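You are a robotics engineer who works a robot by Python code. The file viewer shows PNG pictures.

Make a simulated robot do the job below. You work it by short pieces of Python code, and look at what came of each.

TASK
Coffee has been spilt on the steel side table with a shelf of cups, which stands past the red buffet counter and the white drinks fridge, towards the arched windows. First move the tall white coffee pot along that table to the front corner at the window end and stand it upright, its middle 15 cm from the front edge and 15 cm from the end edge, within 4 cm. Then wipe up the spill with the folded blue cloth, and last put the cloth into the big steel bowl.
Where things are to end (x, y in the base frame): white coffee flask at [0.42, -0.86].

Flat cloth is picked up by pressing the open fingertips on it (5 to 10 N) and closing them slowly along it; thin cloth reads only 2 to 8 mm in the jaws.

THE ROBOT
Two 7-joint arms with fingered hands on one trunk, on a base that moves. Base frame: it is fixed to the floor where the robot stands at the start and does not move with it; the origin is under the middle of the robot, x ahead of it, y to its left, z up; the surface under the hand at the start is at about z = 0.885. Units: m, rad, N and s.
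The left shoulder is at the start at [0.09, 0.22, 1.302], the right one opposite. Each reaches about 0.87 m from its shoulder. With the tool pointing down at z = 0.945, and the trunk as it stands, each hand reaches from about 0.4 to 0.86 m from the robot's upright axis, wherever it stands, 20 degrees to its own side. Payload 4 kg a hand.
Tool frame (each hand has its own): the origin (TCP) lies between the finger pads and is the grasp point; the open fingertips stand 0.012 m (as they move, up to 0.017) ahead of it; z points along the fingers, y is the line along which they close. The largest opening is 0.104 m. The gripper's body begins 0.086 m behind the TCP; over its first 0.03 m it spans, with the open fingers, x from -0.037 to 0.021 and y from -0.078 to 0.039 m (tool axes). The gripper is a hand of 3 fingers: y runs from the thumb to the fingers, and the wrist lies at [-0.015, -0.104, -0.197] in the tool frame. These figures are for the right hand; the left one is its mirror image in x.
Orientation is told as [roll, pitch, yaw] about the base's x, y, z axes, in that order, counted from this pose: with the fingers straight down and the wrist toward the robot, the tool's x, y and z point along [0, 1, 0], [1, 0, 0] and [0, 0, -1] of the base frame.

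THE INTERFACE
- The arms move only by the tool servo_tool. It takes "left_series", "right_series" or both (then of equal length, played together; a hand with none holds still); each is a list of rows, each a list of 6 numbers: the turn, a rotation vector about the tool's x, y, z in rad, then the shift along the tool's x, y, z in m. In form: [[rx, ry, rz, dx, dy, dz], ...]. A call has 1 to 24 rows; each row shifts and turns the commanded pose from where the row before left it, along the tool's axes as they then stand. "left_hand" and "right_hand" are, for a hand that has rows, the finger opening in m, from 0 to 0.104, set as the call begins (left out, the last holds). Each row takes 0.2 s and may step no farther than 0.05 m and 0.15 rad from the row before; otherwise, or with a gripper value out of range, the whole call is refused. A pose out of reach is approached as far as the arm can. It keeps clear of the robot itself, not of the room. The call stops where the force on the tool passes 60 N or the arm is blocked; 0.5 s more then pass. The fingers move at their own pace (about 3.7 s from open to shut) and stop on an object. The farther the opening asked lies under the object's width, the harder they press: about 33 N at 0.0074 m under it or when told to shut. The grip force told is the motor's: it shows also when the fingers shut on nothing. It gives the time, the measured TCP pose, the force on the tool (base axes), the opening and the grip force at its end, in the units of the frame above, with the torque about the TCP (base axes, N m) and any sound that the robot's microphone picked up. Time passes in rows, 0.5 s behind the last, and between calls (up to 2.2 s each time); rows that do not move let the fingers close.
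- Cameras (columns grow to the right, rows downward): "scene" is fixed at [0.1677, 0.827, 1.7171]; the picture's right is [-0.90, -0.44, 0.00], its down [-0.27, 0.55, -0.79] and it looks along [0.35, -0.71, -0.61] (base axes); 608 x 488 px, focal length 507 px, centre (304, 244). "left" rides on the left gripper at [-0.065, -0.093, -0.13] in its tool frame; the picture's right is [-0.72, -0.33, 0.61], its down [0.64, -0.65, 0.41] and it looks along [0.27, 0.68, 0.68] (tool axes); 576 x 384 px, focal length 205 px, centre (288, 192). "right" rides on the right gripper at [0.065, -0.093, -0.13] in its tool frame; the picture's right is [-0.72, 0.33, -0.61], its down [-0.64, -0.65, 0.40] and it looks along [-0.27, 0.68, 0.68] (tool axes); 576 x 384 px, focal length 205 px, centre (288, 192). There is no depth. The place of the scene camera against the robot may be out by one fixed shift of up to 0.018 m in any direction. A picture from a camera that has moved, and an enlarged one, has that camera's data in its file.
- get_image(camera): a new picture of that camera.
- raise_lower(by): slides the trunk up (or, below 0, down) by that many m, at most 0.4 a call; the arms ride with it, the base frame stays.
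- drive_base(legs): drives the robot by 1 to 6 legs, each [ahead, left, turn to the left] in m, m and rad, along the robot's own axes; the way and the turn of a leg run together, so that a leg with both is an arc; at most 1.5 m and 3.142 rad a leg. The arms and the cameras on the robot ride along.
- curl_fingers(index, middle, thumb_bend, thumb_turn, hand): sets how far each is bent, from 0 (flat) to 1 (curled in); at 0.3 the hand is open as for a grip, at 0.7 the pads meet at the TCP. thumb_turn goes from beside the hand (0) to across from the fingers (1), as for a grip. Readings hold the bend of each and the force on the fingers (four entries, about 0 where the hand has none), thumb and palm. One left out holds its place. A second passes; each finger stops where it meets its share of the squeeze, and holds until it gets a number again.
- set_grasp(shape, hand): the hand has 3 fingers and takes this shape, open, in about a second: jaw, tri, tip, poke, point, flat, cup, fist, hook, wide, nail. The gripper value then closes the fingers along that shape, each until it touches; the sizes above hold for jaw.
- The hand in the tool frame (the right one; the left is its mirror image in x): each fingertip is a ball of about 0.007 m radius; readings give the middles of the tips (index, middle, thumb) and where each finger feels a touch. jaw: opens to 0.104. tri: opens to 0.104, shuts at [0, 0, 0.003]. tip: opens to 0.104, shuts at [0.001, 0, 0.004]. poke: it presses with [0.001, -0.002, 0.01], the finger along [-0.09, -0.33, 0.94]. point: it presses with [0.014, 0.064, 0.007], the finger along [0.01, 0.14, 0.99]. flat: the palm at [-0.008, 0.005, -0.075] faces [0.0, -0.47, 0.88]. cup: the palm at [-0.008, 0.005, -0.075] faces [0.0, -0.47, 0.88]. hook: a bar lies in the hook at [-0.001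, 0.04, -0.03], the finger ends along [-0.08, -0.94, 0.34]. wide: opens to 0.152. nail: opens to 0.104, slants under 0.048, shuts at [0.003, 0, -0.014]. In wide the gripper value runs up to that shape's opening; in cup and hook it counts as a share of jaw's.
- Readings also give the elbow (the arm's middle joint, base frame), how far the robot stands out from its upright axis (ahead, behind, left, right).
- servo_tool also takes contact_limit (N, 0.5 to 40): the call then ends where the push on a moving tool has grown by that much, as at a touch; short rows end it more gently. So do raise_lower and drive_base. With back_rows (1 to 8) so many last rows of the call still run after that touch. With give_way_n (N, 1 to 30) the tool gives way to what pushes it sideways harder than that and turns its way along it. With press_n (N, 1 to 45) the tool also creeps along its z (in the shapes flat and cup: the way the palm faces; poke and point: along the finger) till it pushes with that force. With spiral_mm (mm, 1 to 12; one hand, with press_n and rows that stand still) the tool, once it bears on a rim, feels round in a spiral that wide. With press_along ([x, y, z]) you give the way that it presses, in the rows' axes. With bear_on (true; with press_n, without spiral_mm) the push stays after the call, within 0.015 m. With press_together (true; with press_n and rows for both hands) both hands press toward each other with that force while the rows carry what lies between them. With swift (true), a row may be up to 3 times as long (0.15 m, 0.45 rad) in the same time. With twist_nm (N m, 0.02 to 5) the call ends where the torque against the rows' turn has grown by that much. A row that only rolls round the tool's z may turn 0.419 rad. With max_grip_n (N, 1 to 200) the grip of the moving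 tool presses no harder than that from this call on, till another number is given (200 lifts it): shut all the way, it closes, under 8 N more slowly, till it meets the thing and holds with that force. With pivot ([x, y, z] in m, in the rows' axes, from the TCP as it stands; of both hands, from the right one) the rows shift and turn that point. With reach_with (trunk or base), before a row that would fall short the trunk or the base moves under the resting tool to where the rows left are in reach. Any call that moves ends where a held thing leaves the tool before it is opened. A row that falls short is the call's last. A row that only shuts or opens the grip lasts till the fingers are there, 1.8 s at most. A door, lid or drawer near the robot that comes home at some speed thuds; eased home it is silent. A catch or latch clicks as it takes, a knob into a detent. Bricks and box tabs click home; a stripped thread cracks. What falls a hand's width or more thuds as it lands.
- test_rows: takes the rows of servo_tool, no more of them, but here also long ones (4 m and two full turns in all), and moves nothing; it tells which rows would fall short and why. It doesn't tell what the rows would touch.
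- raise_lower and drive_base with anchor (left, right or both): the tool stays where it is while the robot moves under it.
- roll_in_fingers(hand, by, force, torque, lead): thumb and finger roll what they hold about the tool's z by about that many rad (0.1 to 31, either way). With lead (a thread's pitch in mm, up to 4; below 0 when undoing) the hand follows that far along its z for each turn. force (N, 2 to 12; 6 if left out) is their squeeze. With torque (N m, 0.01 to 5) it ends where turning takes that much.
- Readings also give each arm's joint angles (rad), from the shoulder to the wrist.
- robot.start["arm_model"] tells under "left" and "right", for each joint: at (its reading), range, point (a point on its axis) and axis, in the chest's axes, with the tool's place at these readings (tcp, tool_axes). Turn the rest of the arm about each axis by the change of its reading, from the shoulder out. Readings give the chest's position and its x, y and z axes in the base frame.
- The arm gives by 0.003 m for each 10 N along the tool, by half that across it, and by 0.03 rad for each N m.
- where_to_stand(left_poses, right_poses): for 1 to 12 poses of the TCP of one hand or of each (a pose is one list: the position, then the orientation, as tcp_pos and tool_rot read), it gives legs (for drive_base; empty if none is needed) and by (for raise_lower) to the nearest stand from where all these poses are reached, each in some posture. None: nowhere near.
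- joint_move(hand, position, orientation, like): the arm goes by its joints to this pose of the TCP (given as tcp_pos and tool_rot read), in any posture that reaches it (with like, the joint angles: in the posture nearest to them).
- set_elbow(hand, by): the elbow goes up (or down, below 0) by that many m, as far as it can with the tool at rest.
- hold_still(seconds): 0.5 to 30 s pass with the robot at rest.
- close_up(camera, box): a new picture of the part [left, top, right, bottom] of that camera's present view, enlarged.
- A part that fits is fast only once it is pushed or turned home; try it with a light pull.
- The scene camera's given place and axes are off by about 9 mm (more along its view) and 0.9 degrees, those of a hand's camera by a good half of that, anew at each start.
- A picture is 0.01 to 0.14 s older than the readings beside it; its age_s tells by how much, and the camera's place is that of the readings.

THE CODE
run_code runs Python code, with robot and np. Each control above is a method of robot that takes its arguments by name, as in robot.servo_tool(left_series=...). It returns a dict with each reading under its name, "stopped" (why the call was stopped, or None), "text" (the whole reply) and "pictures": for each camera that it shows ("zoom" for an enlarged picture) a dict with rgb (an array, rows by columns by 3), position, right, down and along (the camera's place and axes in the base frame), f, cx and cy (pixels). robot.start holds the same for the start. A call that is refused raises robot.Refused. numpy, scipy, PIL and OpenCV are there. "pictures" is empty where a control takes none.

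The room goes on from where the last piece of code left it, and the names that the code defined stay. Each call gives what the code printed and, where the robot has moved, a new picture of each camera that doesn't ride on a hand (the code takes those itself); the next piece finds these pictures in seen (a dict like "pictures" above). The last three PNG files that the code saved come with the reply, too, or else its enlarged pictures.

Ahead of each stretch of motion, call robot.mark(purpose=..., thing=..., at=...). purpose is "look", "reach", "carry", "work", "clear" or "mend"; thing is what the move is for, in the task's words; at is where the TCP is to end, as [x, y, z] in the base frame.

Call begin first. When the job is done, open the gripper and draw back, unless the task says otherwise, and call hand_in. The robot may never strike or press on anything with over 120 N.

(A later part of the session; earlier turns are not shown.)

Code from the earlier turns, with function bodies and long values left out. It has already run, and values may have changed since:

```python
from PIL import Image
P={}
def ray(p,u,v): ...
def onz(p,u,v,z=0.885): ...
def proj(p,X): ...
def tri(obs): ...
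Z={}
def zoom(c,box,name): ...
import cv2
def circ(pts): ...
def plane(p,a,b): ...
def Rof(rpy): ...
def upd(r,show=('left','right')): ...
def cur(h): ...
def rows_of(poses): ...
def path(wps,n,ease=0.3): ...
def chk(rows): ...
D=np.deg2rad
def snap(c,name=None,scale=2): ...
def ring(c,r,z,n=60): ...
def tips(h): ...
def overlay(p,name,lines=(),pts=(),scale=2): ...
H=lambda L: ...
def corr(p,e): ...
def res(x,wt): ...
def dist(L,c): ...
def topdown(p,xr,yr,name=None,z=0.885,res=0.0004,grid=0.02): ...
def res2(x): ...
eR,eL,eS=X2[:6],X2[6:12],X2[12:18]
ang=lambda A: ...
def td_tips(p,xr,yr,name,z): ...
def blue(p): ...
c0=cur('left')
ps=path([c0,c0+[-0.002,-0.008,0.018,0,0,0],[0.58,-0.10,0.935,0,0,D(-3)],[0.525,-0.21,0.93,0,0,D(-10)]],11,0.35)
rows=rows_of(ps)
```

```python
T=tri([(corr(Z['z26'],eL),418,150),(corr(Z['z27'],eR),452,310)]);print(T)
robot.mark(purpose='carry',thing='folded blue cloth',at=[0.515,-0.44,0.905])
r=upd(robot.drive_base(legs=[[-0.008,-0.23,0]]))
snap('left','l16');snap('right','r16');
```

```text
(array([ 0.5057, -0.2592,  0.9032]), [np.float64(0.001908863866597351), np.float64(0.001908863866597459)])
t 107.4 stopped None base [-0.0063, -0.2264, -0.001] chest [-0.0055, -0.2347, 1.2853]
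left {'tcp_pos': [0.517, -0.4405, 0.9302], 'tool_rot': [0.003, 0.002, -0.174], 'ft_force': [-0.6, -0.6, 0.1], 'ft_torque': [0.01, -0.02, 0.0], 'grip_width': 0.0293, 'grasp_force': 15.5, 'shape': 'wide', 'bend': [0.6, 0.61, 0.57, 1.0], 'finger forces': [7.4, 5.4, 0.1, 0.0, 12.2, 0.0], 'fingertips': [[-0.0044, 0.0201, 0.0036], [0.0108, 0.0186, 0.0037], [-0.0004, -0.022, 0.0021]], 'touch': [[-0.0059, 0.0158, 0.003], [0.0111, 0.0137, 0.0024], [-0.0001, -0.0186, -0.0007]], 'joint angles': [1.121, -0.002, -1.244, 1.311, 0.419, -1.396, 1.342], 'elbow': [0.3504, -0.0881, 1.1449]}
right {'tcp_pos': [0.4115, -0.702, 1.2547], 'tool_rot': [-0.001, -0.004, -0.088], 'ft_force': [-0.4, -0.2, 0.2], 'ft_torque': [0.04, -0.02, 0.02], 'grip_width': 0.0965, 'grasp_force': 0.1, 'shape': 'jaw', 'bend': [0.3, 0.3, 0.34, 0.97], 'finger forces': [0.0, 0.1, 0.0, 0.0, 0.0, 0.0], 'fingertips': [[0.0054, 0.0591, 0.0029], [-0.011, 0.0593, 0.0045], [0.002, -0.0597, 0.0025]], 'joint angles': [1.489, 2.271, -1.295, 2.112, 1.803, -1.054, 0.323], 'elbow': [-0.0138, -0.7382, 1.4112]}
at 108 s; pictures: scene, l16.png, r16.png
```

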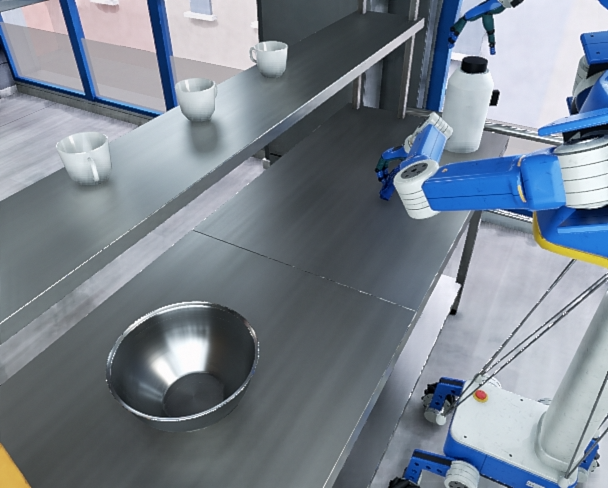

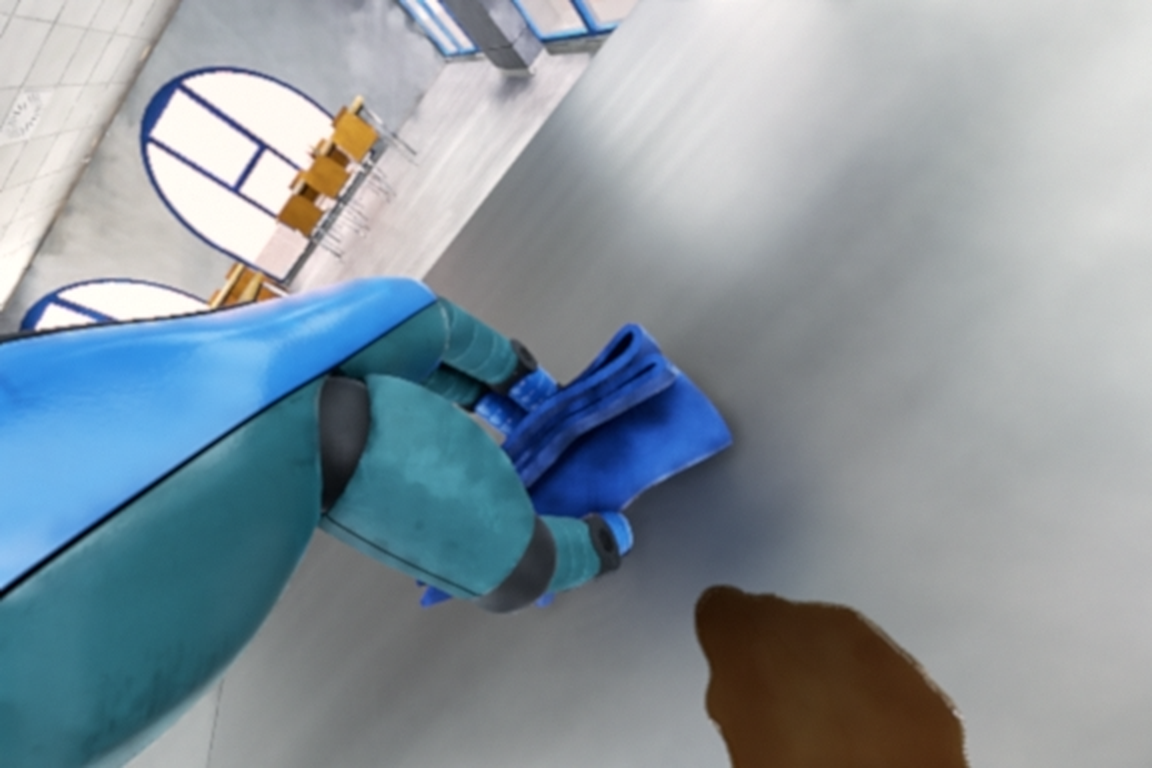

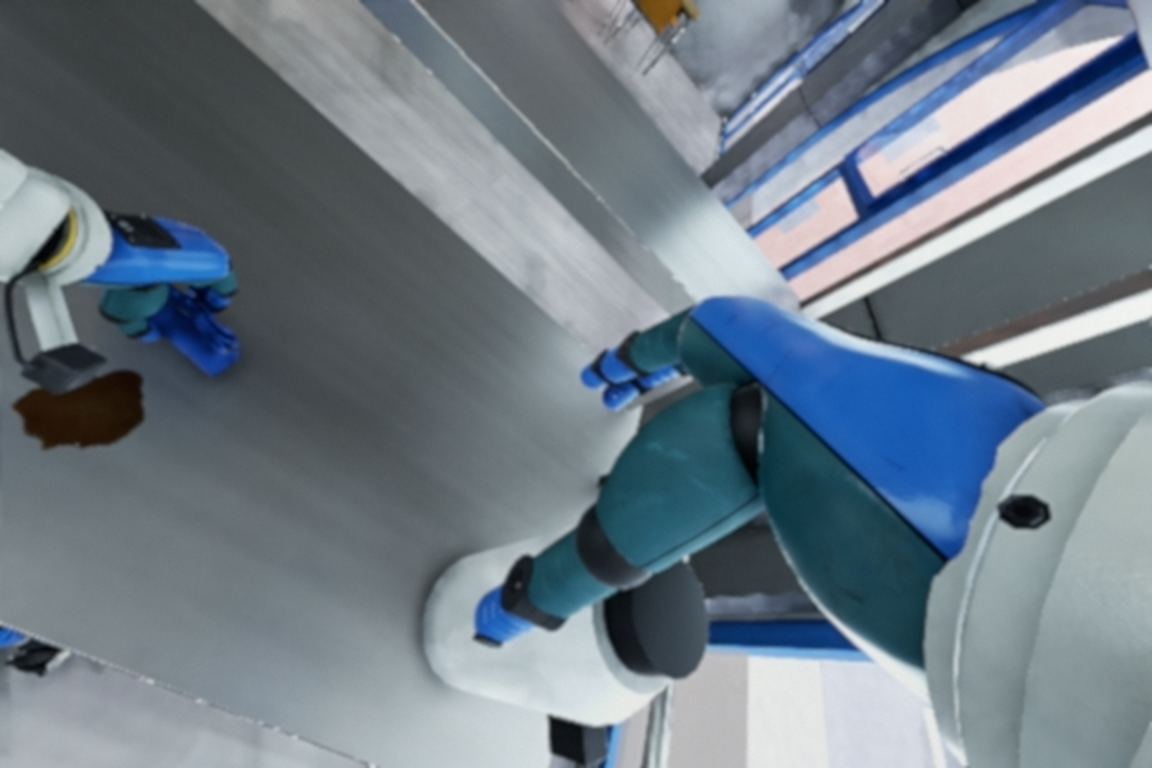

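```python
robot.mark(purpose='work',thing='coffee spill',at=[0.365,-0.44,0.899])
c0=cur('left');YW=c0[5]
rows=rows_of(path([c0,[0.5,-0.441,0.901,0,0,YW],[0.498,-0.441,0.893,0,0,YW]],9,0));chk(rows)
r=upd(robot.servo_tool(left_series=rows,contact_limit=3.5),['left'])
snap('left','l17');zoom('right',[0,110,150,240],'z27');zoom('scene',[355,140,435,220],'z28');
```

```text
n 9 max turn 0.001 max step 0.0049
t 110.2 stopped stopped in row 9 (left hand): the force on the tool changed by as much as was asked; the commanded pose now lies on the row's line, as far along as the tool got base [-0.0063, -0.2259, -0.001] chest [-0.006, -0.2317, 1.2854]
left {'tcp_pos': [0.4987, -0.4396, 0.8986], 'tool_rot': [0.003, 0.0, -0.172], 'ft_force': [0.1, 0.5, 0.7], 'ft_torque': [0.03, -0.06, 0.04], 'grip_width': 0.0292, 'grasp_force': 15.0, 'shape': 'wide', 'bend': [0.6, 0.61, 0.57, 1.0], 'finger forces': [7.4, 5.6, 0.0, 0.0, 12.4, 0.0], 'fingertips': [[-0.0044, 0.0201, 0.0036], [0.0108, 0.0186, 0.0037], [-0.0004, -0.022, 0.0021]], 'touch': [[-0.0057, 0.0163, 0.0029], [0.0106, 0.0132, 0.0036], [0.0003, -0.0182, 0.0001]], 'joint angles': [1.061, -0.023, -1.293, 1.3, 0.36, -1.375, 1.382], 'elbow': [0.3403, -0.0866, 1.1268]}
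z27 (384, 576, 3) 606.6 850.7 242.2
z28 (488, 608, 3) 3090.7 -251.1 634.4
at 111 s; pictures: scene, l17.png, z27.png, z28.png
```

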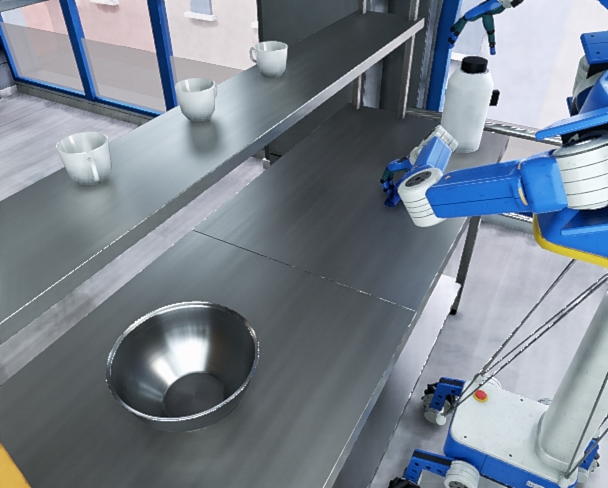

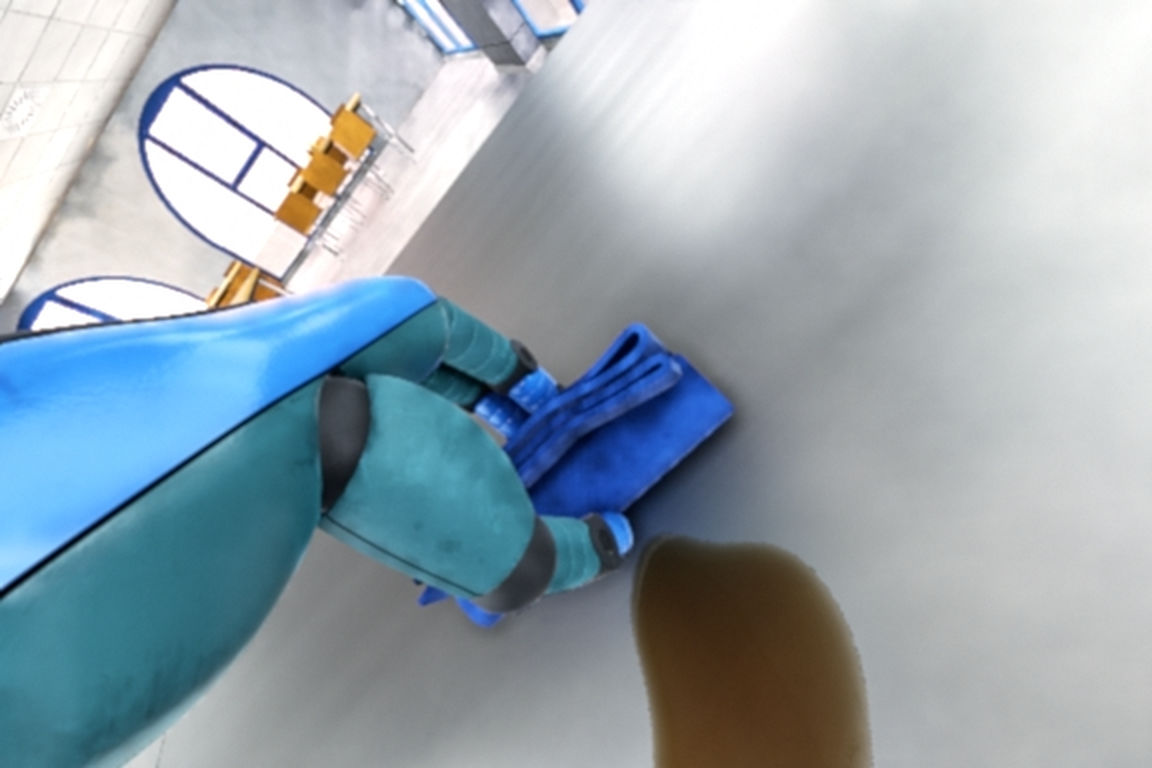

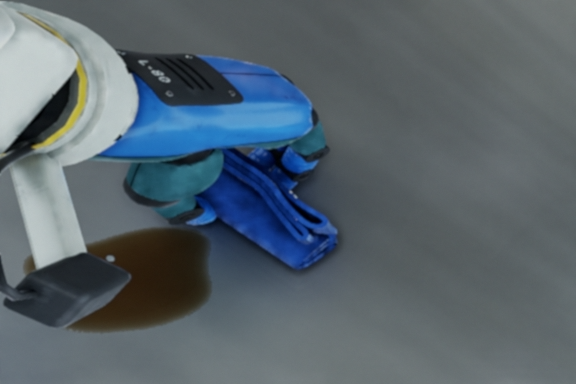

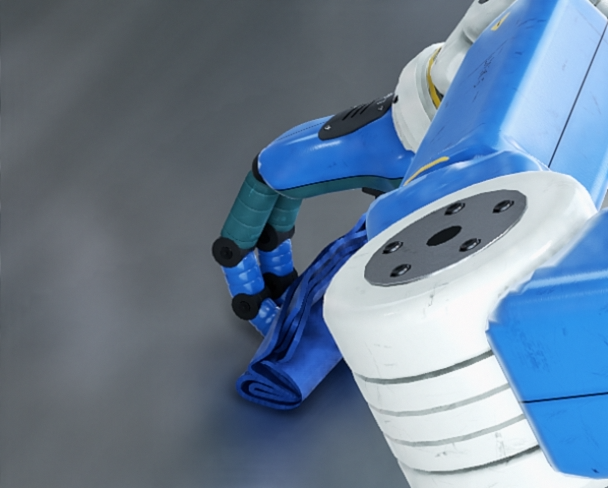

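```python
c0=cur('left')
rows=rows_of(path([c0,[0.362,-0.44,c0[2],*c0[3:]]],14,0.25));chk(rows)
t=robot.test_rows(left_series=rows)['text'];print(t)
if t.startswith('every'):
    r=upd(robot.servo_tool(left_series=rows,press_n=4),['left'])
    snap('left','l18');zoom('right',[0,140,150,270],'z27');zoom('scene',[370,150,470,240],'z28');
```

```text
n 14 max turn 0.0 max step 0.0129
every row is in reach
left fingertips at the last pose, as now bent (base frame): [[0.379, -0.449, 0.892], [0.382, -0.433, 0.893], [0.339, -0.436, 0.893]]
t 115.8 stopped None base [-0.0063, -0.2259, -0.001] chest [-0.0062, -0.2313, 1.2856]
left {'tcp_pos': [0.3615, -0.4396, 0.8968], 'tool_rot': [0.0, -0.001, -0.172], 'ft_force': [1.8, -0.2, 4.1], 'ft_torque': [-0.02, 0.0, 0.01], 'grip_width': 0.0287, 'grasp_force': 14.9, 'shape': 'wide', 'bend': [0.61, 0.62, 0.58, 1.0], 'finger forces': [9.5, 6.1, 0.0, 0.1, 16.0, 0.0], 'fingertips': [[-0.0059, 0.02, 0.004], [0.0102, 0.0195, 0.003], [-0.0011, -0.0231, 0.0025]], 'touch': [[-0.0063, 0.0162, 0.0043], [0.0088, 0.0141, 0.003], [-0.0009, -0.0198, 0.0029]], 'joint angles': [0.916, -0.056, -1.417, 1.637, 0.215, -1.672, 1.566], 'elbow': [0.3118, -0.0888, 1.0875]}
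z27 (384, 576, 3) 606.6 850.7 153.6
z28 (488, 608, 3) 2747.3 -325.0 509.7
at 116 s; pictures: scene, l18.png, z27.png, z28.png
```

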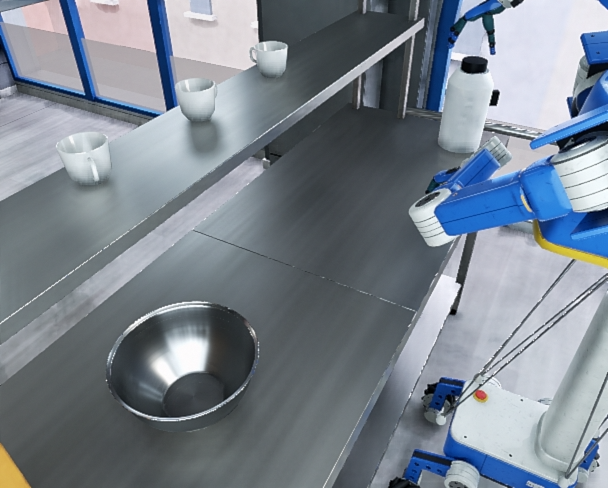

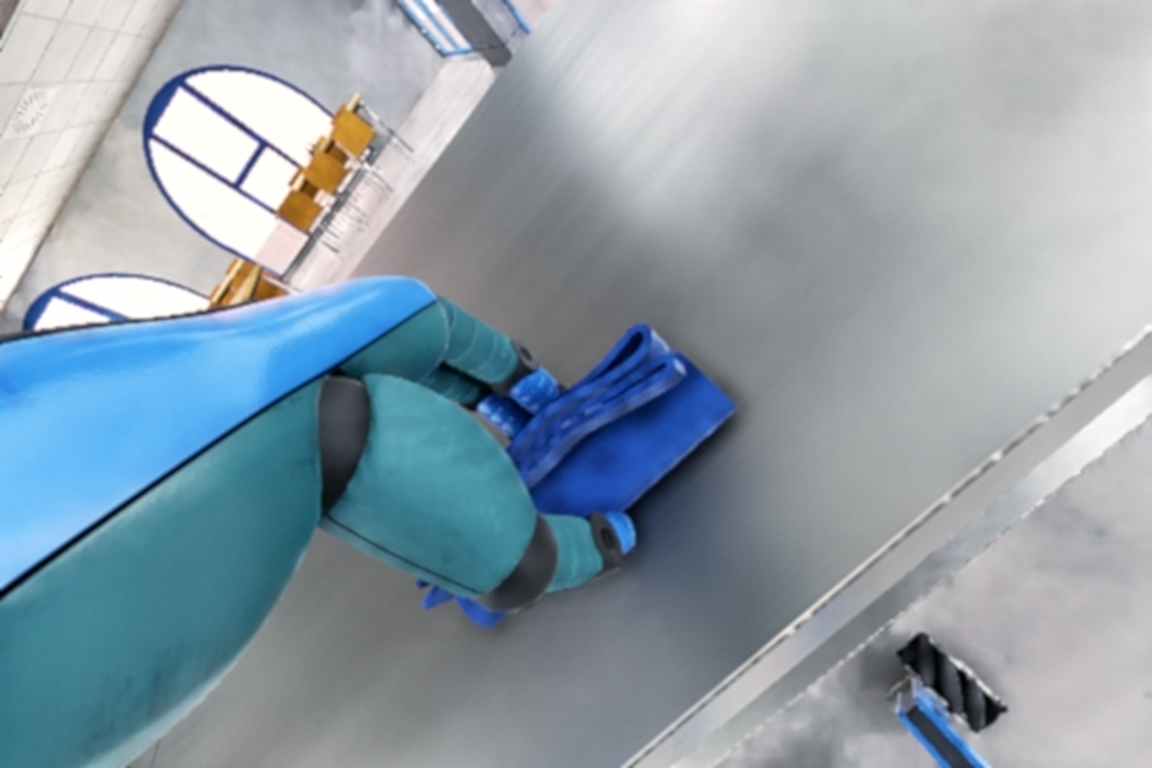

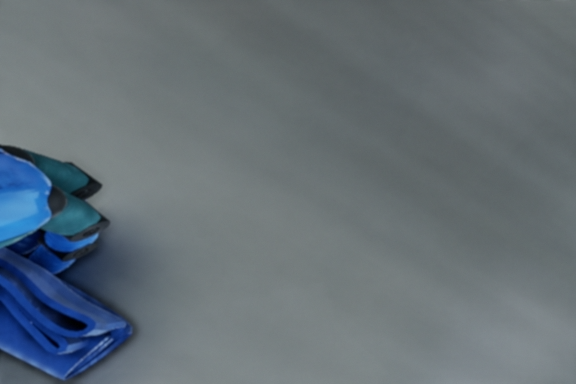

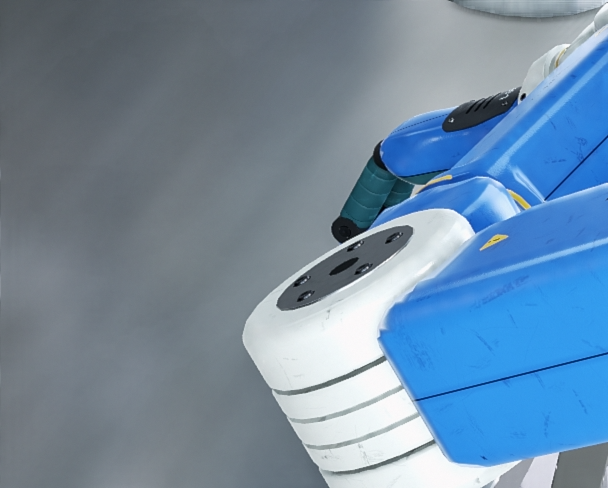

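```python
robot.mark(purpose='work',thing='coffee spill',at=[0.51,-0.44,0.897])
c0=cur('left')
rows=rows_of(path([c0,[0.51,-0.44,c0[2],*c0[3:]]],13,0.25));chk(rows)
r=upd(robot.servo_tool(left_series=rows,press_n=4),['left'])
snap('left','l19');p=zoom('right',[0,130,150,260],'z27')
a,G=topdown(corr(p,eR),(0.28,0.58),(-0.6,-0.28),'t1',res=0.0005)
def redness(a):
    a=cv2.GaussianBlur(a.astype(np.float32),(0,0),2);d=a[...,0]-a[...,2];d-=np.median(d[a.sum(-1)>30])
    return np.clip(128+d*12,0,255).astype(np.uint8)
b,_=topdown(corr(Z['l19'],eL),(0.28,0.58),(-0.6,-0.28),'t2',res=0.0005)
Image.fromarray(np.hstack([redness(a),redness(b)])).save('red.png')
```

```text
n 13 max turn 0.0 max step 0.0152
t 119.3 stopped None base [-0.0063, -0.2259, -0.001] chest [-0.0069, -0.2317, 1.2859]
left {'tcp_pos': [0.5071, -0.4405, 0.8965], 'tool_rot': [-0.001, 0.005, -0.176], 'ft_force': [-1.6, -0.1, 3.4], 'ft_torque': [-0.01, 0.11, -0.01], 'grip_width': 0.0277, 'grasp_force': 15.1, 'shape': 'wide', 'bend': [0.62, 0.62, 0.58, 1.0], 'finger forces': [7.5, 4.5, 0.0, 0.0, 14.7, 0.0], 'fingertips': [[-0.0061, 0.0193, 0.0035], [0.0119, 0.0186, 0.0036], [-0.0009, -0.0231, 0.0031]], 'touch': [[-0.0063, 0.0137, 0.0033], [0.0106, 0.0124, 0.0032], [-0.001, -0.0227, 0.0019]], 'joint angles': [1.026, -0.047, -1.23, 1.251, 0.321, -1.36, 1.312], 'elbow': [0.3355, -0.0969, 1.1204]}
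z27 (384, 576, 3) 606.6 850.7 183.1
at 120 s; pictures: scene, t1.png, t2.png, red.png
```

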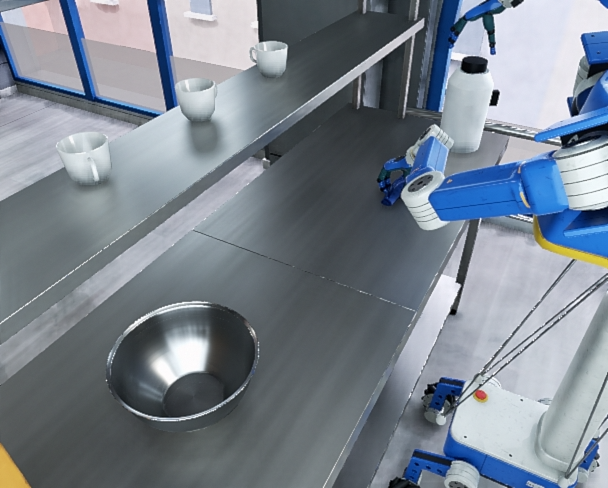

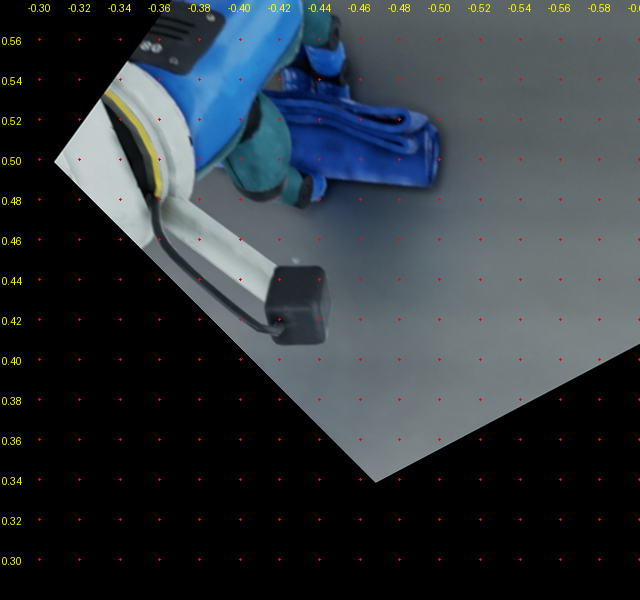

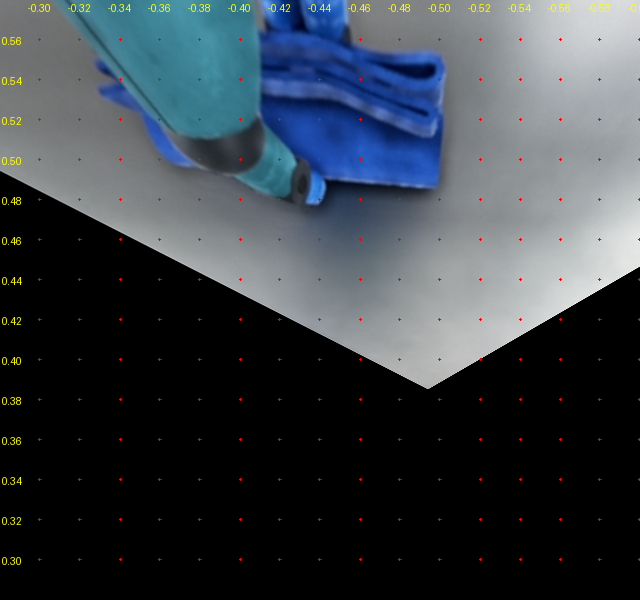

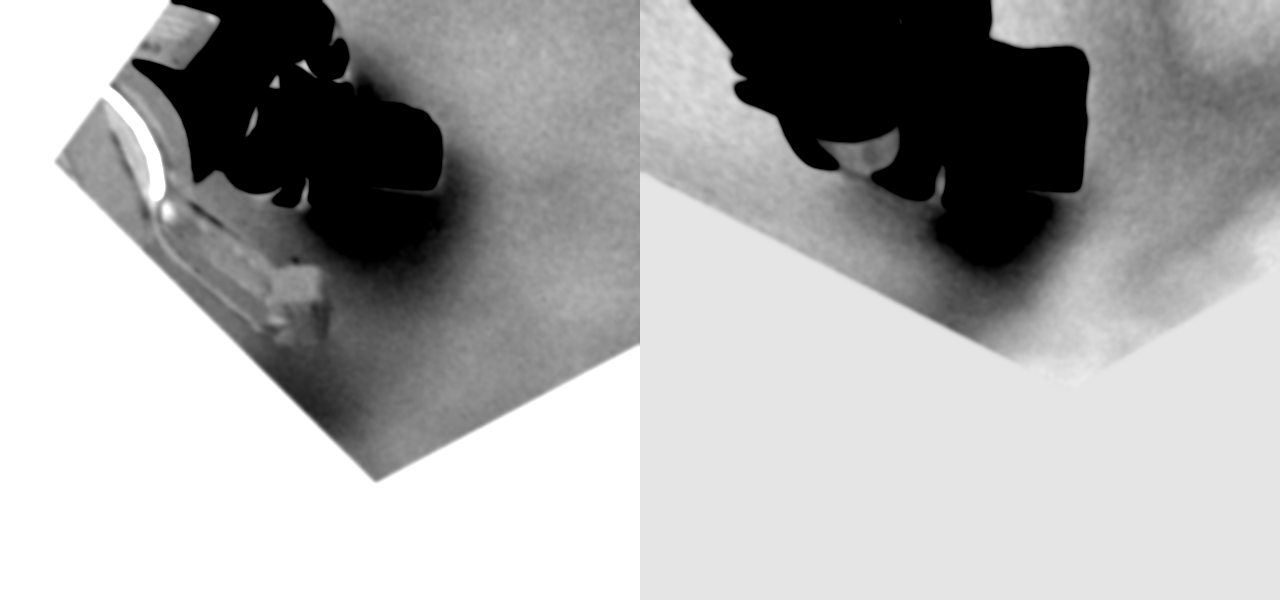

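```python
bw=corr(Z['bw0'],eS);l0=corr(P['left'],eL)
print(tri([(bw,330,357),(l0,286,363.5)]))
rimS=[(63,285),(72,230),(105,170),(160,120),(230,85),(300,68),(370,67),(440,85),(495,125),(525,180),(528,240),(505,298),(450,365),(380,405),(300,426),(220,428),(150,408),(95,365),(70,320)]
rimL=H([(478,611),(455,640),(438,678),(428,720),(425,760),(585,672),(592,710),(592,750)])
for z in [0.98,0.99,1.0,1.01,1.02,1.03]:
    print(z,circ([onz(bw,*q,z) for q in rimS]),circ([onz(l0,*q,z) for q in rimL]))
print('orange',[onz(l0,u/2,v/2,z) for u,v in [(422,647),(340,648)] for z in (0.885,1.0)],onz(corr(P['scene'],eS),0,445,1.1),onz(corr(P['scene'],eS),30,487,1.1))
```

```text
(array([0.6029, 0.4037, 0.8887]), [np.float64(0.008886478132016736), np.float64(0.00888647813201675)])
0.98 (array([0.6331, 0.3846, 0.1363]), np.float64(0.0019461208890242943)) (array([0.6143, 0.4327, 0.1407]), np.float64(0.0030224372736676886))
0.99 (array([0.6266, 0.3906, 0.1344]), np.float64(0.0019193385087215853)) (array([0.612 , 0.4224, 0.1376]), np.float64(0.0029544522029358866))
1.0 (array([0.6202, 0.3966, 0.1325]), np.float64(0.001892556128977263)) (array([0.6096, 0.412 , 0.1344]), np.float64(0.0028864671264372532))
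1.01 (array([0.6137, 0.4026, 0.1306]), np.float64(0.0018657737495306748)) (array([0.6073, 0.4016, 0.1312]), np.float64(0.0028184820530706423))
1.02 (array([0.6073, 0.4086, 0.1288]), np.float64(0.0018389913695776305)) (array([0.605 , 0.3912, 0.1281]), np.float64(0.0027504969831527726))
1.03 (array([0.6009, 0.4146, 0.1269]), np.float64(0.0018122089895676596)) (array([0.6026, 0.3808, 0.1249]), np.float64(0.0026825119069441294))
orange [array([0.8173, 0.6948, 0.885 ]), array([0.752 , 0.5404, 1.    ]), array([0.9391, 0.9811, 0.885 ]), array([0.8478, 0.7657, 1.    ])] [0.6753 0.6839 1.1   ] [0.5955 0.7043 1.1   ]
at 120 s; pictures: none, as the robot has not moved
```

```python
robot.mark(purpose='carry',thing='folded blue cloth',at=[0.608,0.403,0.94])
c0=cur('left')
ps=path([c0,[0.508,-0.434,0.925,0,0,D(-10)],[0.54,-0.12,1.025,0,0,D(5)],[0.575,0.19,1.08,0,0,D(22)],[0.592,0.35,1.08,0,0,D(30)],[0.6,0.395,1.055,0,0,D(32)]],24,0.22)
rows=rows_of(ps);chk(rows)
t=robot.test_rows(left_series=rows)['text'];print(t)
print(robot.test_rows(left_series=rows_of(np.vstack([ps[::2],[0.608,0.403,0.94,0,0,D(32)]])))['text'])
if t.startswith('every'):
    r=upd(robot.servo_tool(left_series=rows),['left'])
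    snap('left','l20');zoom('scene',[375,165,465,240],'z28');zoom('right',[0,130,150,260],'z27')
```

```text
n 24 max turn 0.049 max step 0.0561
every row is in reach
left fingertips at the last pose, as now bent (base frame): [[0.621, 0.401, 1.05], [0.61, 0.415, 1.05], [0.581, 0.382, 1.05]]
every row is in reach
left fingertips at the last pose, as now bent (base frame): [[0.629, 0.408, 0.935], [0.619, 0.423, 0.935], [0.59, 0.39, 0.935]]
Traceback (most recent call last):
  File "code48", line 8, in <module>
    r=upd(robot.servo_tool(left_series=rows),['left'])
          ~~~~~~~~~~~~~~~~^^^^^^^^^^^^^^^^^^
Refused: row 7 steps farther than a row can; nothing moved
at 120 s; pictures: scene
```

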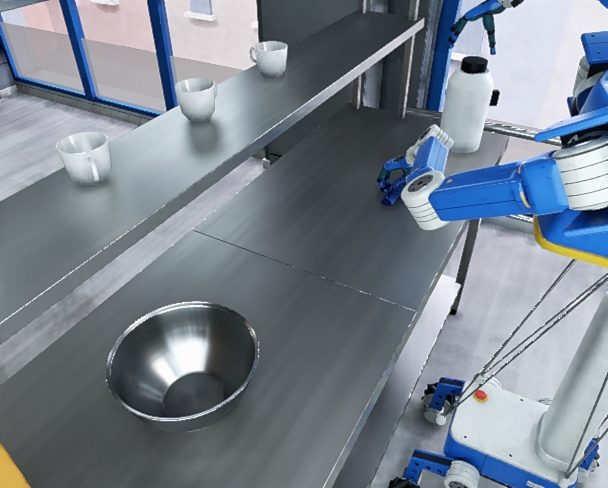

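```python
dense=path([c0,[0.508,-0.434,0.925,0,0,D(-10)],[0.54,-0.12,1.025,0,0,D(5)],[0.575,0.19,1.08,0,0,D(22)],[0.592,0.35,1.08,0,0,D(30)],[0.6,0.395,1.055,0,0,D(32)]],200,0)
ps=path(dense,24,0.21)
rows=rows_of(ps);chk(rows)
r=upd(robot.servo_tool(left_series=rows),['left'])
snap('left','l20');zoom('scene',[375,165,465,240],'z28');zoom('right',[0,130,150,260],'z27');
```

```text
n 24 max turn 0.045 max step 0.0474
t 127.4 stopped None base [-0.0063, -0.2259, -0.001] chest [-0.0059, -0.2281, 1.2839]
left {'tcp_pos': [0.6026, 0.3961, 1.0532], 'tool_rot': [-0.005, -0.003, 0.558], 'ft_force': [-0.1, 0.3, -0.1], 'ft_torque': [0.0, -0.02, -0.04], 'grip_width': 0.028, 'grasp_force': 14.9, 'shape': 'wide', 'bend': [0.61, 0.61, 0.58, 1.0], 'finger forces': [8.2, 5.1, 0.1, 0.0, 12.9, 0.1], 'fingertips': [[-0.0061, 0.0193, 0.0035], [0.011, 0.0198, 0.0038], [0.0009, -0.0224, 0.0025]], 'touch': [[-0.0062, 0.0156, 0.0024], [0.0094, 0.0138, 0.0028], [0.0012, -0.0182, 0.0004]], 'joint angles': [0.618, 1.403, -0.578, 1.216, 1.154, -0.979, 0.576], 'elbow': [0.1864, 0.2966, 1.2595]}
z28 (488, 608, 3) 3296.8 -450.8 514.0
z27 (384, 576, 3) 606.6 850.7 183.1
at 128 s; pictures: scene, l20.png, z28.png, z27.png
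```

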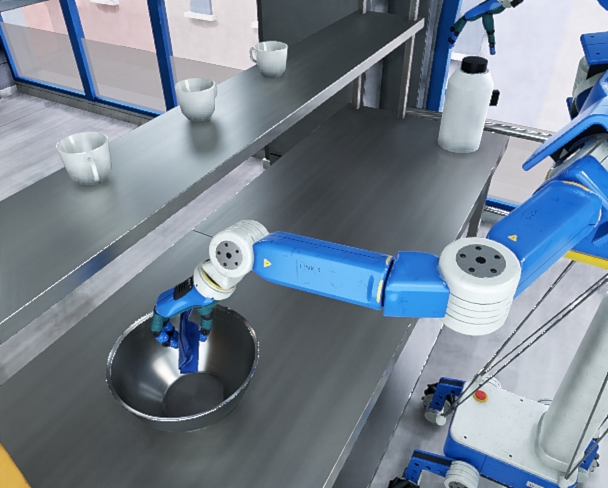

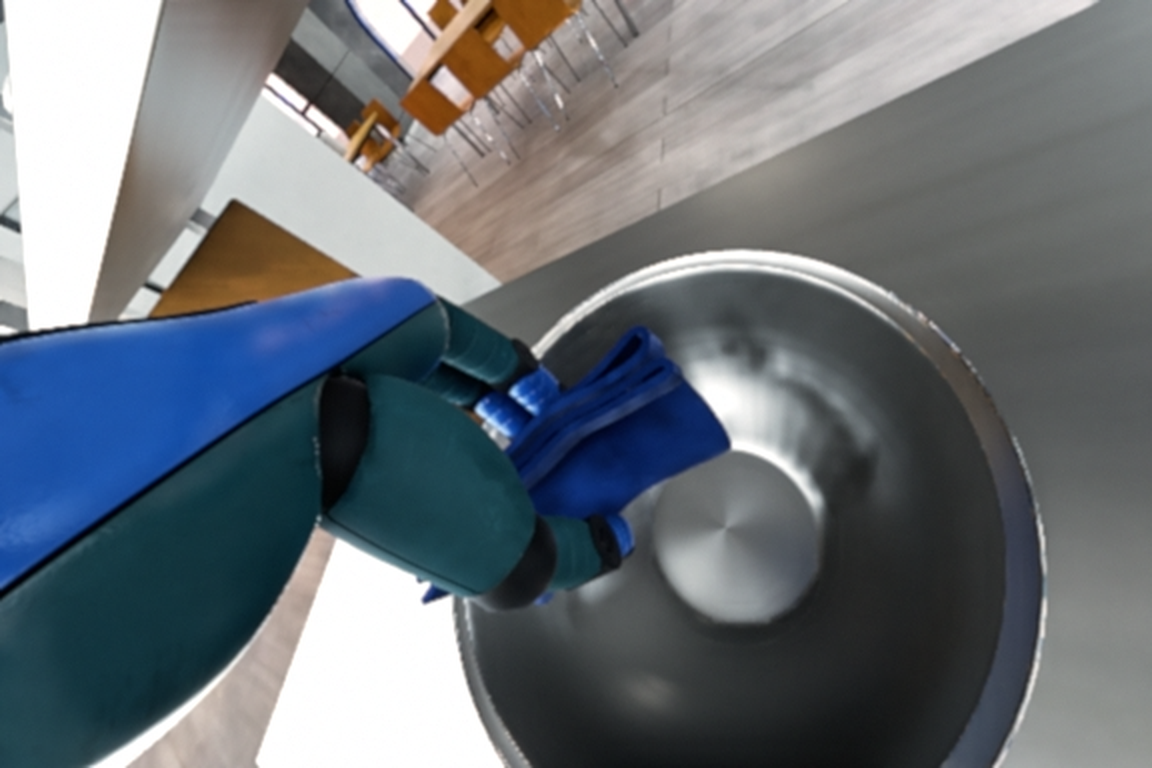

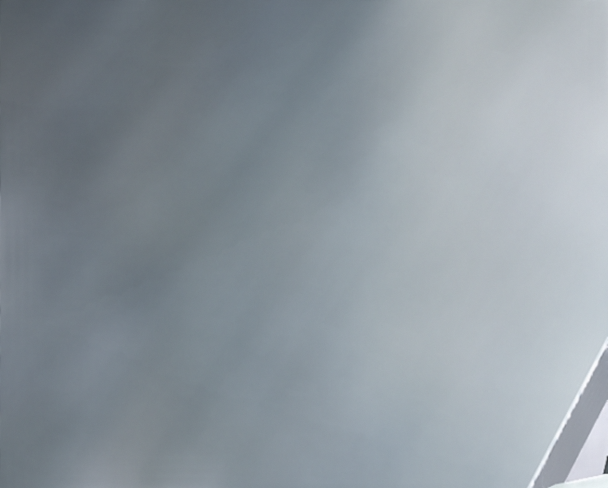

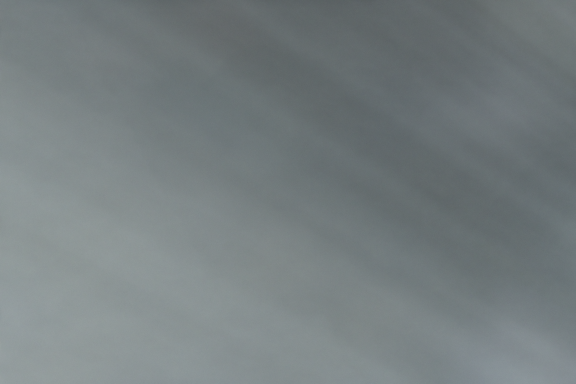

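```python
bc=onz(corr(Z['l20'],eL),364,264,0.889);print(bc)
assert np.linalg.norm(bc[:2]-[0.609,0.403])<0.02
tg=(bc[:2]+[0.609,0.403])/2
c0=cur('left')
rows=rows_of(path([c0,[*tg,1.0,0,0,D(32)],[*tg,0.942,0,0,D(32)]],7,0.35));chk(rows)
r=upd(robot.servo_tool(left_series=rows),['left'])
robot.mark(purpose='clear',thing='folded blue cloth',at=[0.5,0.27,1.12])
r=upd(robot.servo_tool(left_series=[[0]*6],left_hand=0.092),['left'])
snap('left','l21');zoom('scene',[95,280,275,440],'z29');
```

```text
[0.6139 0.3973 0.889 ]
n 7 max turn 0.003 max step 0.0242
t 131.8 stopped None base [-0.0063, -0.2259, -0.001] chest [-0.0059, -0.2282, 1.2839]
left {'tcp_pos': [0.6112, 0.4006, 0.943], 'tool_rot': [0.001, -0.001, 0.56], 'ft_force': [0.6, -0.2, -0.4], 'ft_torque': [-0.01, 0.0, -0.03], 'grip_width': 0.0281, 'grasp_force': 14.6, 'shape': 'wide', 'bend': [0.61, 0.62, 0.58, 1.0], 'finger forces': [8.0, 5.1, 0.0, 0.0, 12.5, 0.0], 'fingertips': [[-0.005, 0.0187, 0.0023], [0.0117, 0.017, 0.0039], [-0.0007, -0.0227, 0.0033]], 'touch': [[-0.0058, 0.0143, 0.0034], [0.0101, 0.0137, 0.0028], [-0.0009, -0.0187, -0.0003]], 'joint angles': [0.572, 1.215, -0.625, 1.031, 1.051, -0.806, 0.548], 'elbow': [0.2061, 0.2779, 1.2038]}
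t 133.0 stopped None base [-0.0063, -0.2259, -0.001] chest [-0.0059, -0.2282, 1.2839]
left {'tcp_pos': [0.6111, 0.4009, 0.9433], 'tool_rot': [0.001, -0.001, 0.56], 'ft_force': [-0.2, 0.6, -0.7], 'mean force': [-0.04, 0.2, -0.18], 'ft_torque': [0.0, -0.04, 0.01], 'grip_width': 0.0924, 'grasp_force': 0.1, 'shape': 'wide', 'bend': [0.35, 0.35, 0.34, 0.98], 'finger forces': [0.1, 0.1, 0.0, 0.1, 0.0, 0.1], 'fingertips': [[-0.0063, 0.0521, 0.0046], [0.0104, 0.0526, 0.0038], [0.0005, -0.0541, 0.0031]], 'joint angles': [0.572, 1.216, -0.625, 1.031, 1.051, -0.806, 0.548], 'elbow': [0.2061, 0.2779, 1.2038]}
z29 (488, 608, 3) 1545.4 667.0 -109.8
at 133 s; pictures: scene, l21.png, z29.png
```

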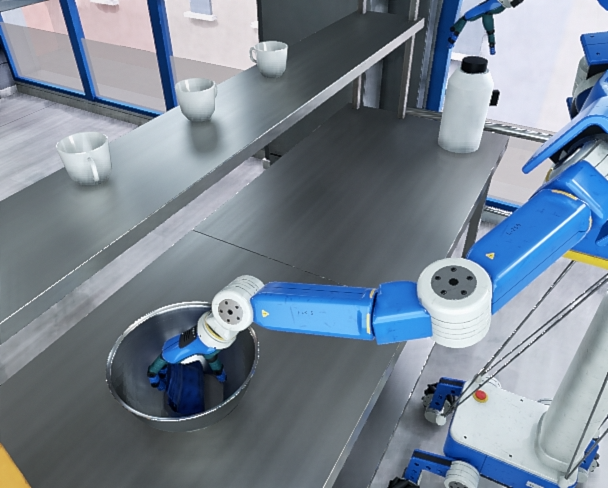

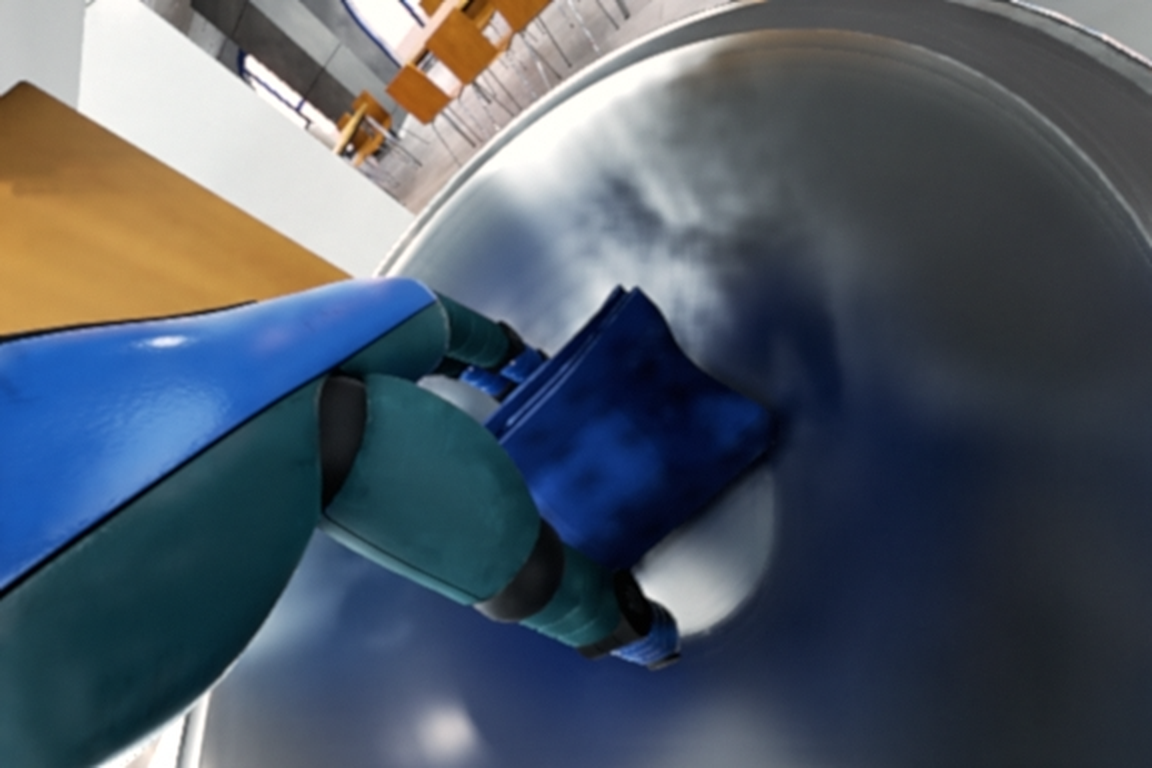

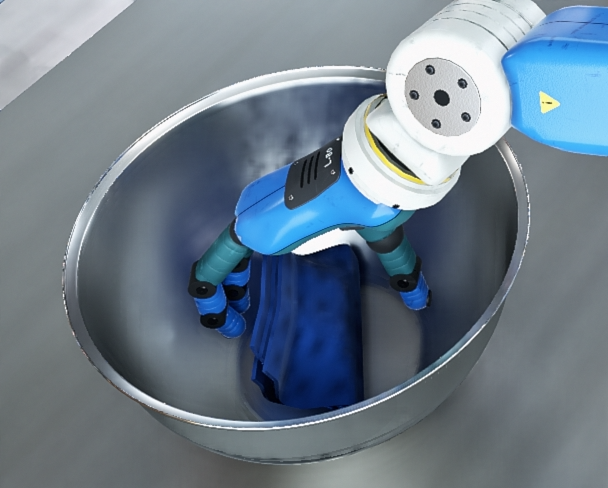

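```python
robot.mark(purpose='clear',thing='folded blue cloth',at=[0.49,0.22,1.13])
c0=cur('left')
dense=path([c0,c0+[0.004,0.003,0.05,0,0,0],c0+[-0.01,-0.008,0.125,0,0,0],[0.49,0.22,1.13,0,0,D(22)]],100,0)
rows=rows_of(path(dense,13,0.35));chk(rows)
r=upd(robot.servo_tool(left_series=rows,left_hand=0.104),['left'])
snap('left','l22');zoom('scene',[95,280,275,440],'z29');p=zoom('right',[195,255,375,384],'z30')
```

```text
n 13 max turn 0.037 max step 0.0411
t 136.4 stopped None base [-0.0063, -0.2259, -0.001] chest [-0.0061, -0.2282, 1.2846]
left {'tcp_pos': [0.4899, 0.2184, 1.1287], 'tool_rot': [0.001, -0.001, 0.388], 'ft_force': [0.3, -0.5, 0.3], 'ft_torque': [-0.03, -0.02, 0.03], 'grip_width': 0.0977, 'grasp_force': 0.1, 'shape': 'wide', 'bend': [0.3, 0.3, 0.35, 0.97], 'finger forces': [0.0, 0.1, 0.0, 0.0, 0.0, 0.1], 'fingertips': [[-0.0061, 0.0575, 0.0026], [0.0106, 0.0593, 0.0044], [0.0, -0.0595, 0.0006]], 'joint angles': [0.316, 1.957, -0.424, 2.086, 1.278, -0.916, 1.084], 'elbow': [0.0889, 0.2935, 1.4034]}
z29 (488, 608, 3) 1545.4 667.0 -109.8
z30 (384, 576, 3) 611.3 296.9 -187.5
at 137 s; pictures: scene, l22.png, z29.png, z30.png
```

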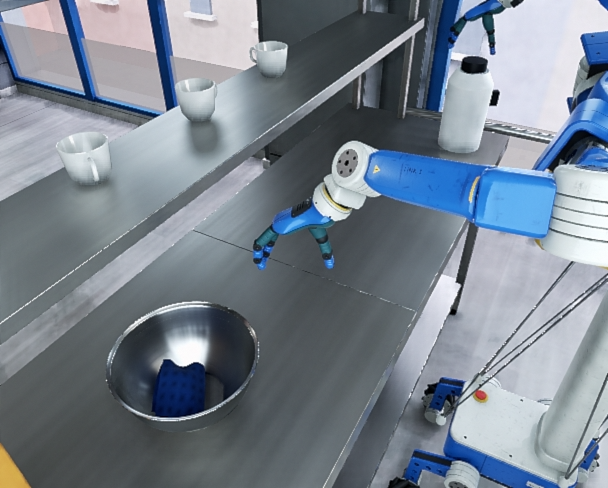

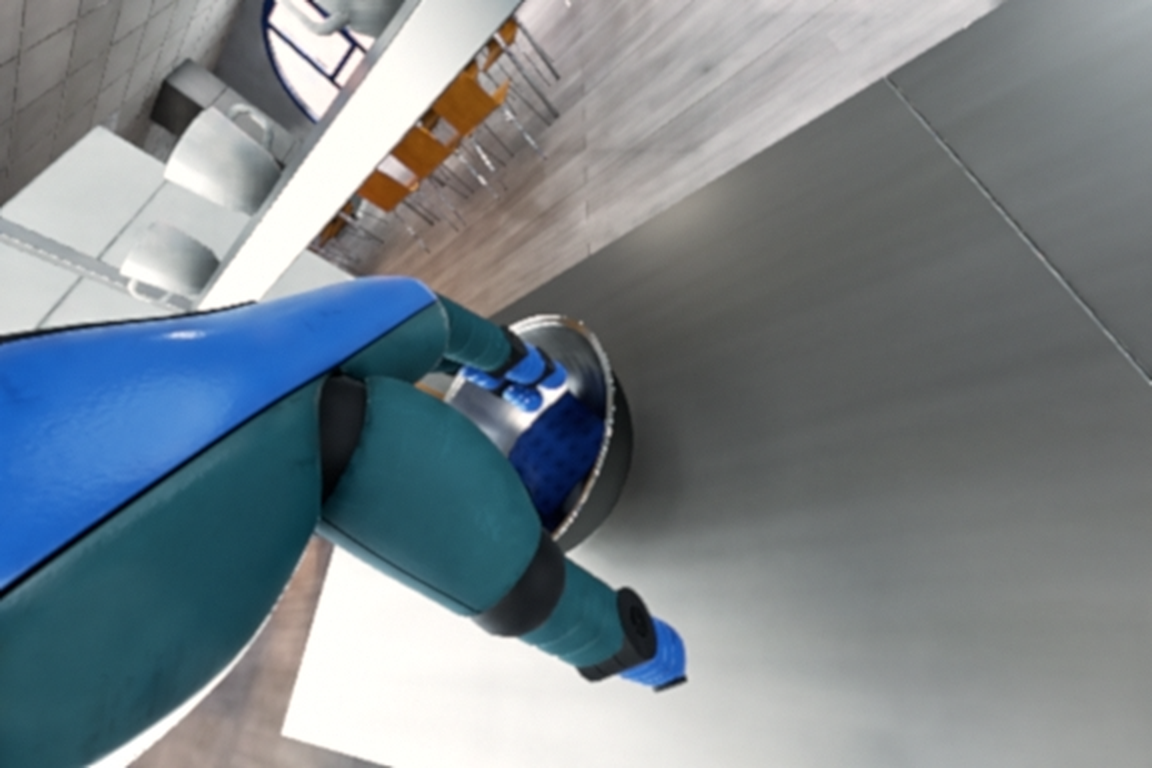

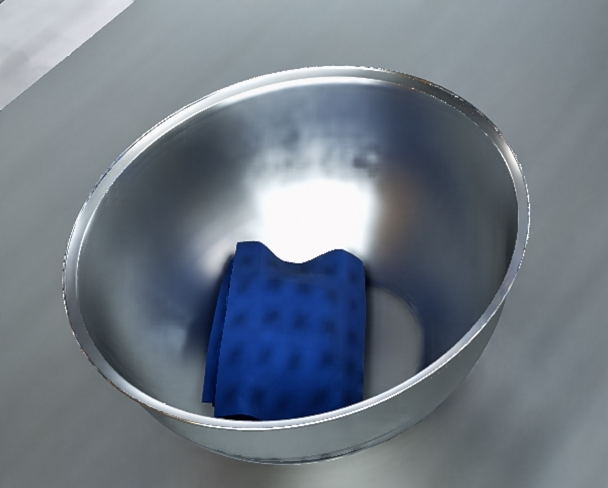

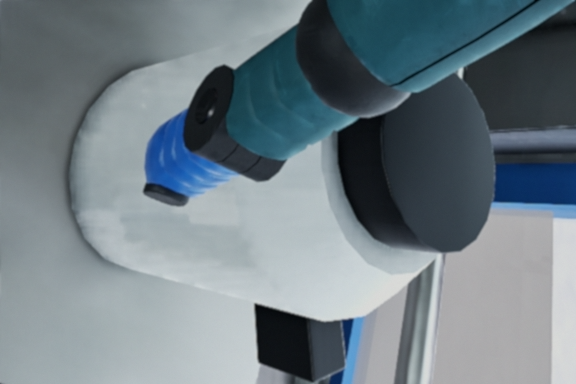

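```python
q=corr(Z['z30'],eR)
print('lid',circ([onz(q,*u,1.176) for u in [(383,125),(386,170),(402,215),(424,243),(447,252),(475,240),(491,210),(495,170),(486,120),(463,80)]]))
print('foot',circ([onz(q,*u) for u in [(130,72),(105,90),(82,125),(71,165),(72,205),(85,240),(102,258)]]))
snap('right','r23');snap('scene','s23');
```

```text
lid (array([ 0.4224, -0.8629,  0.0394]), np.float64(0.000252072599117574))
foot (array([ 0.4225, -0.8662,  0.072 ]), np.float64(0.0003591250876040647))
at 139 s; pictures: r23.png, s23.png
```

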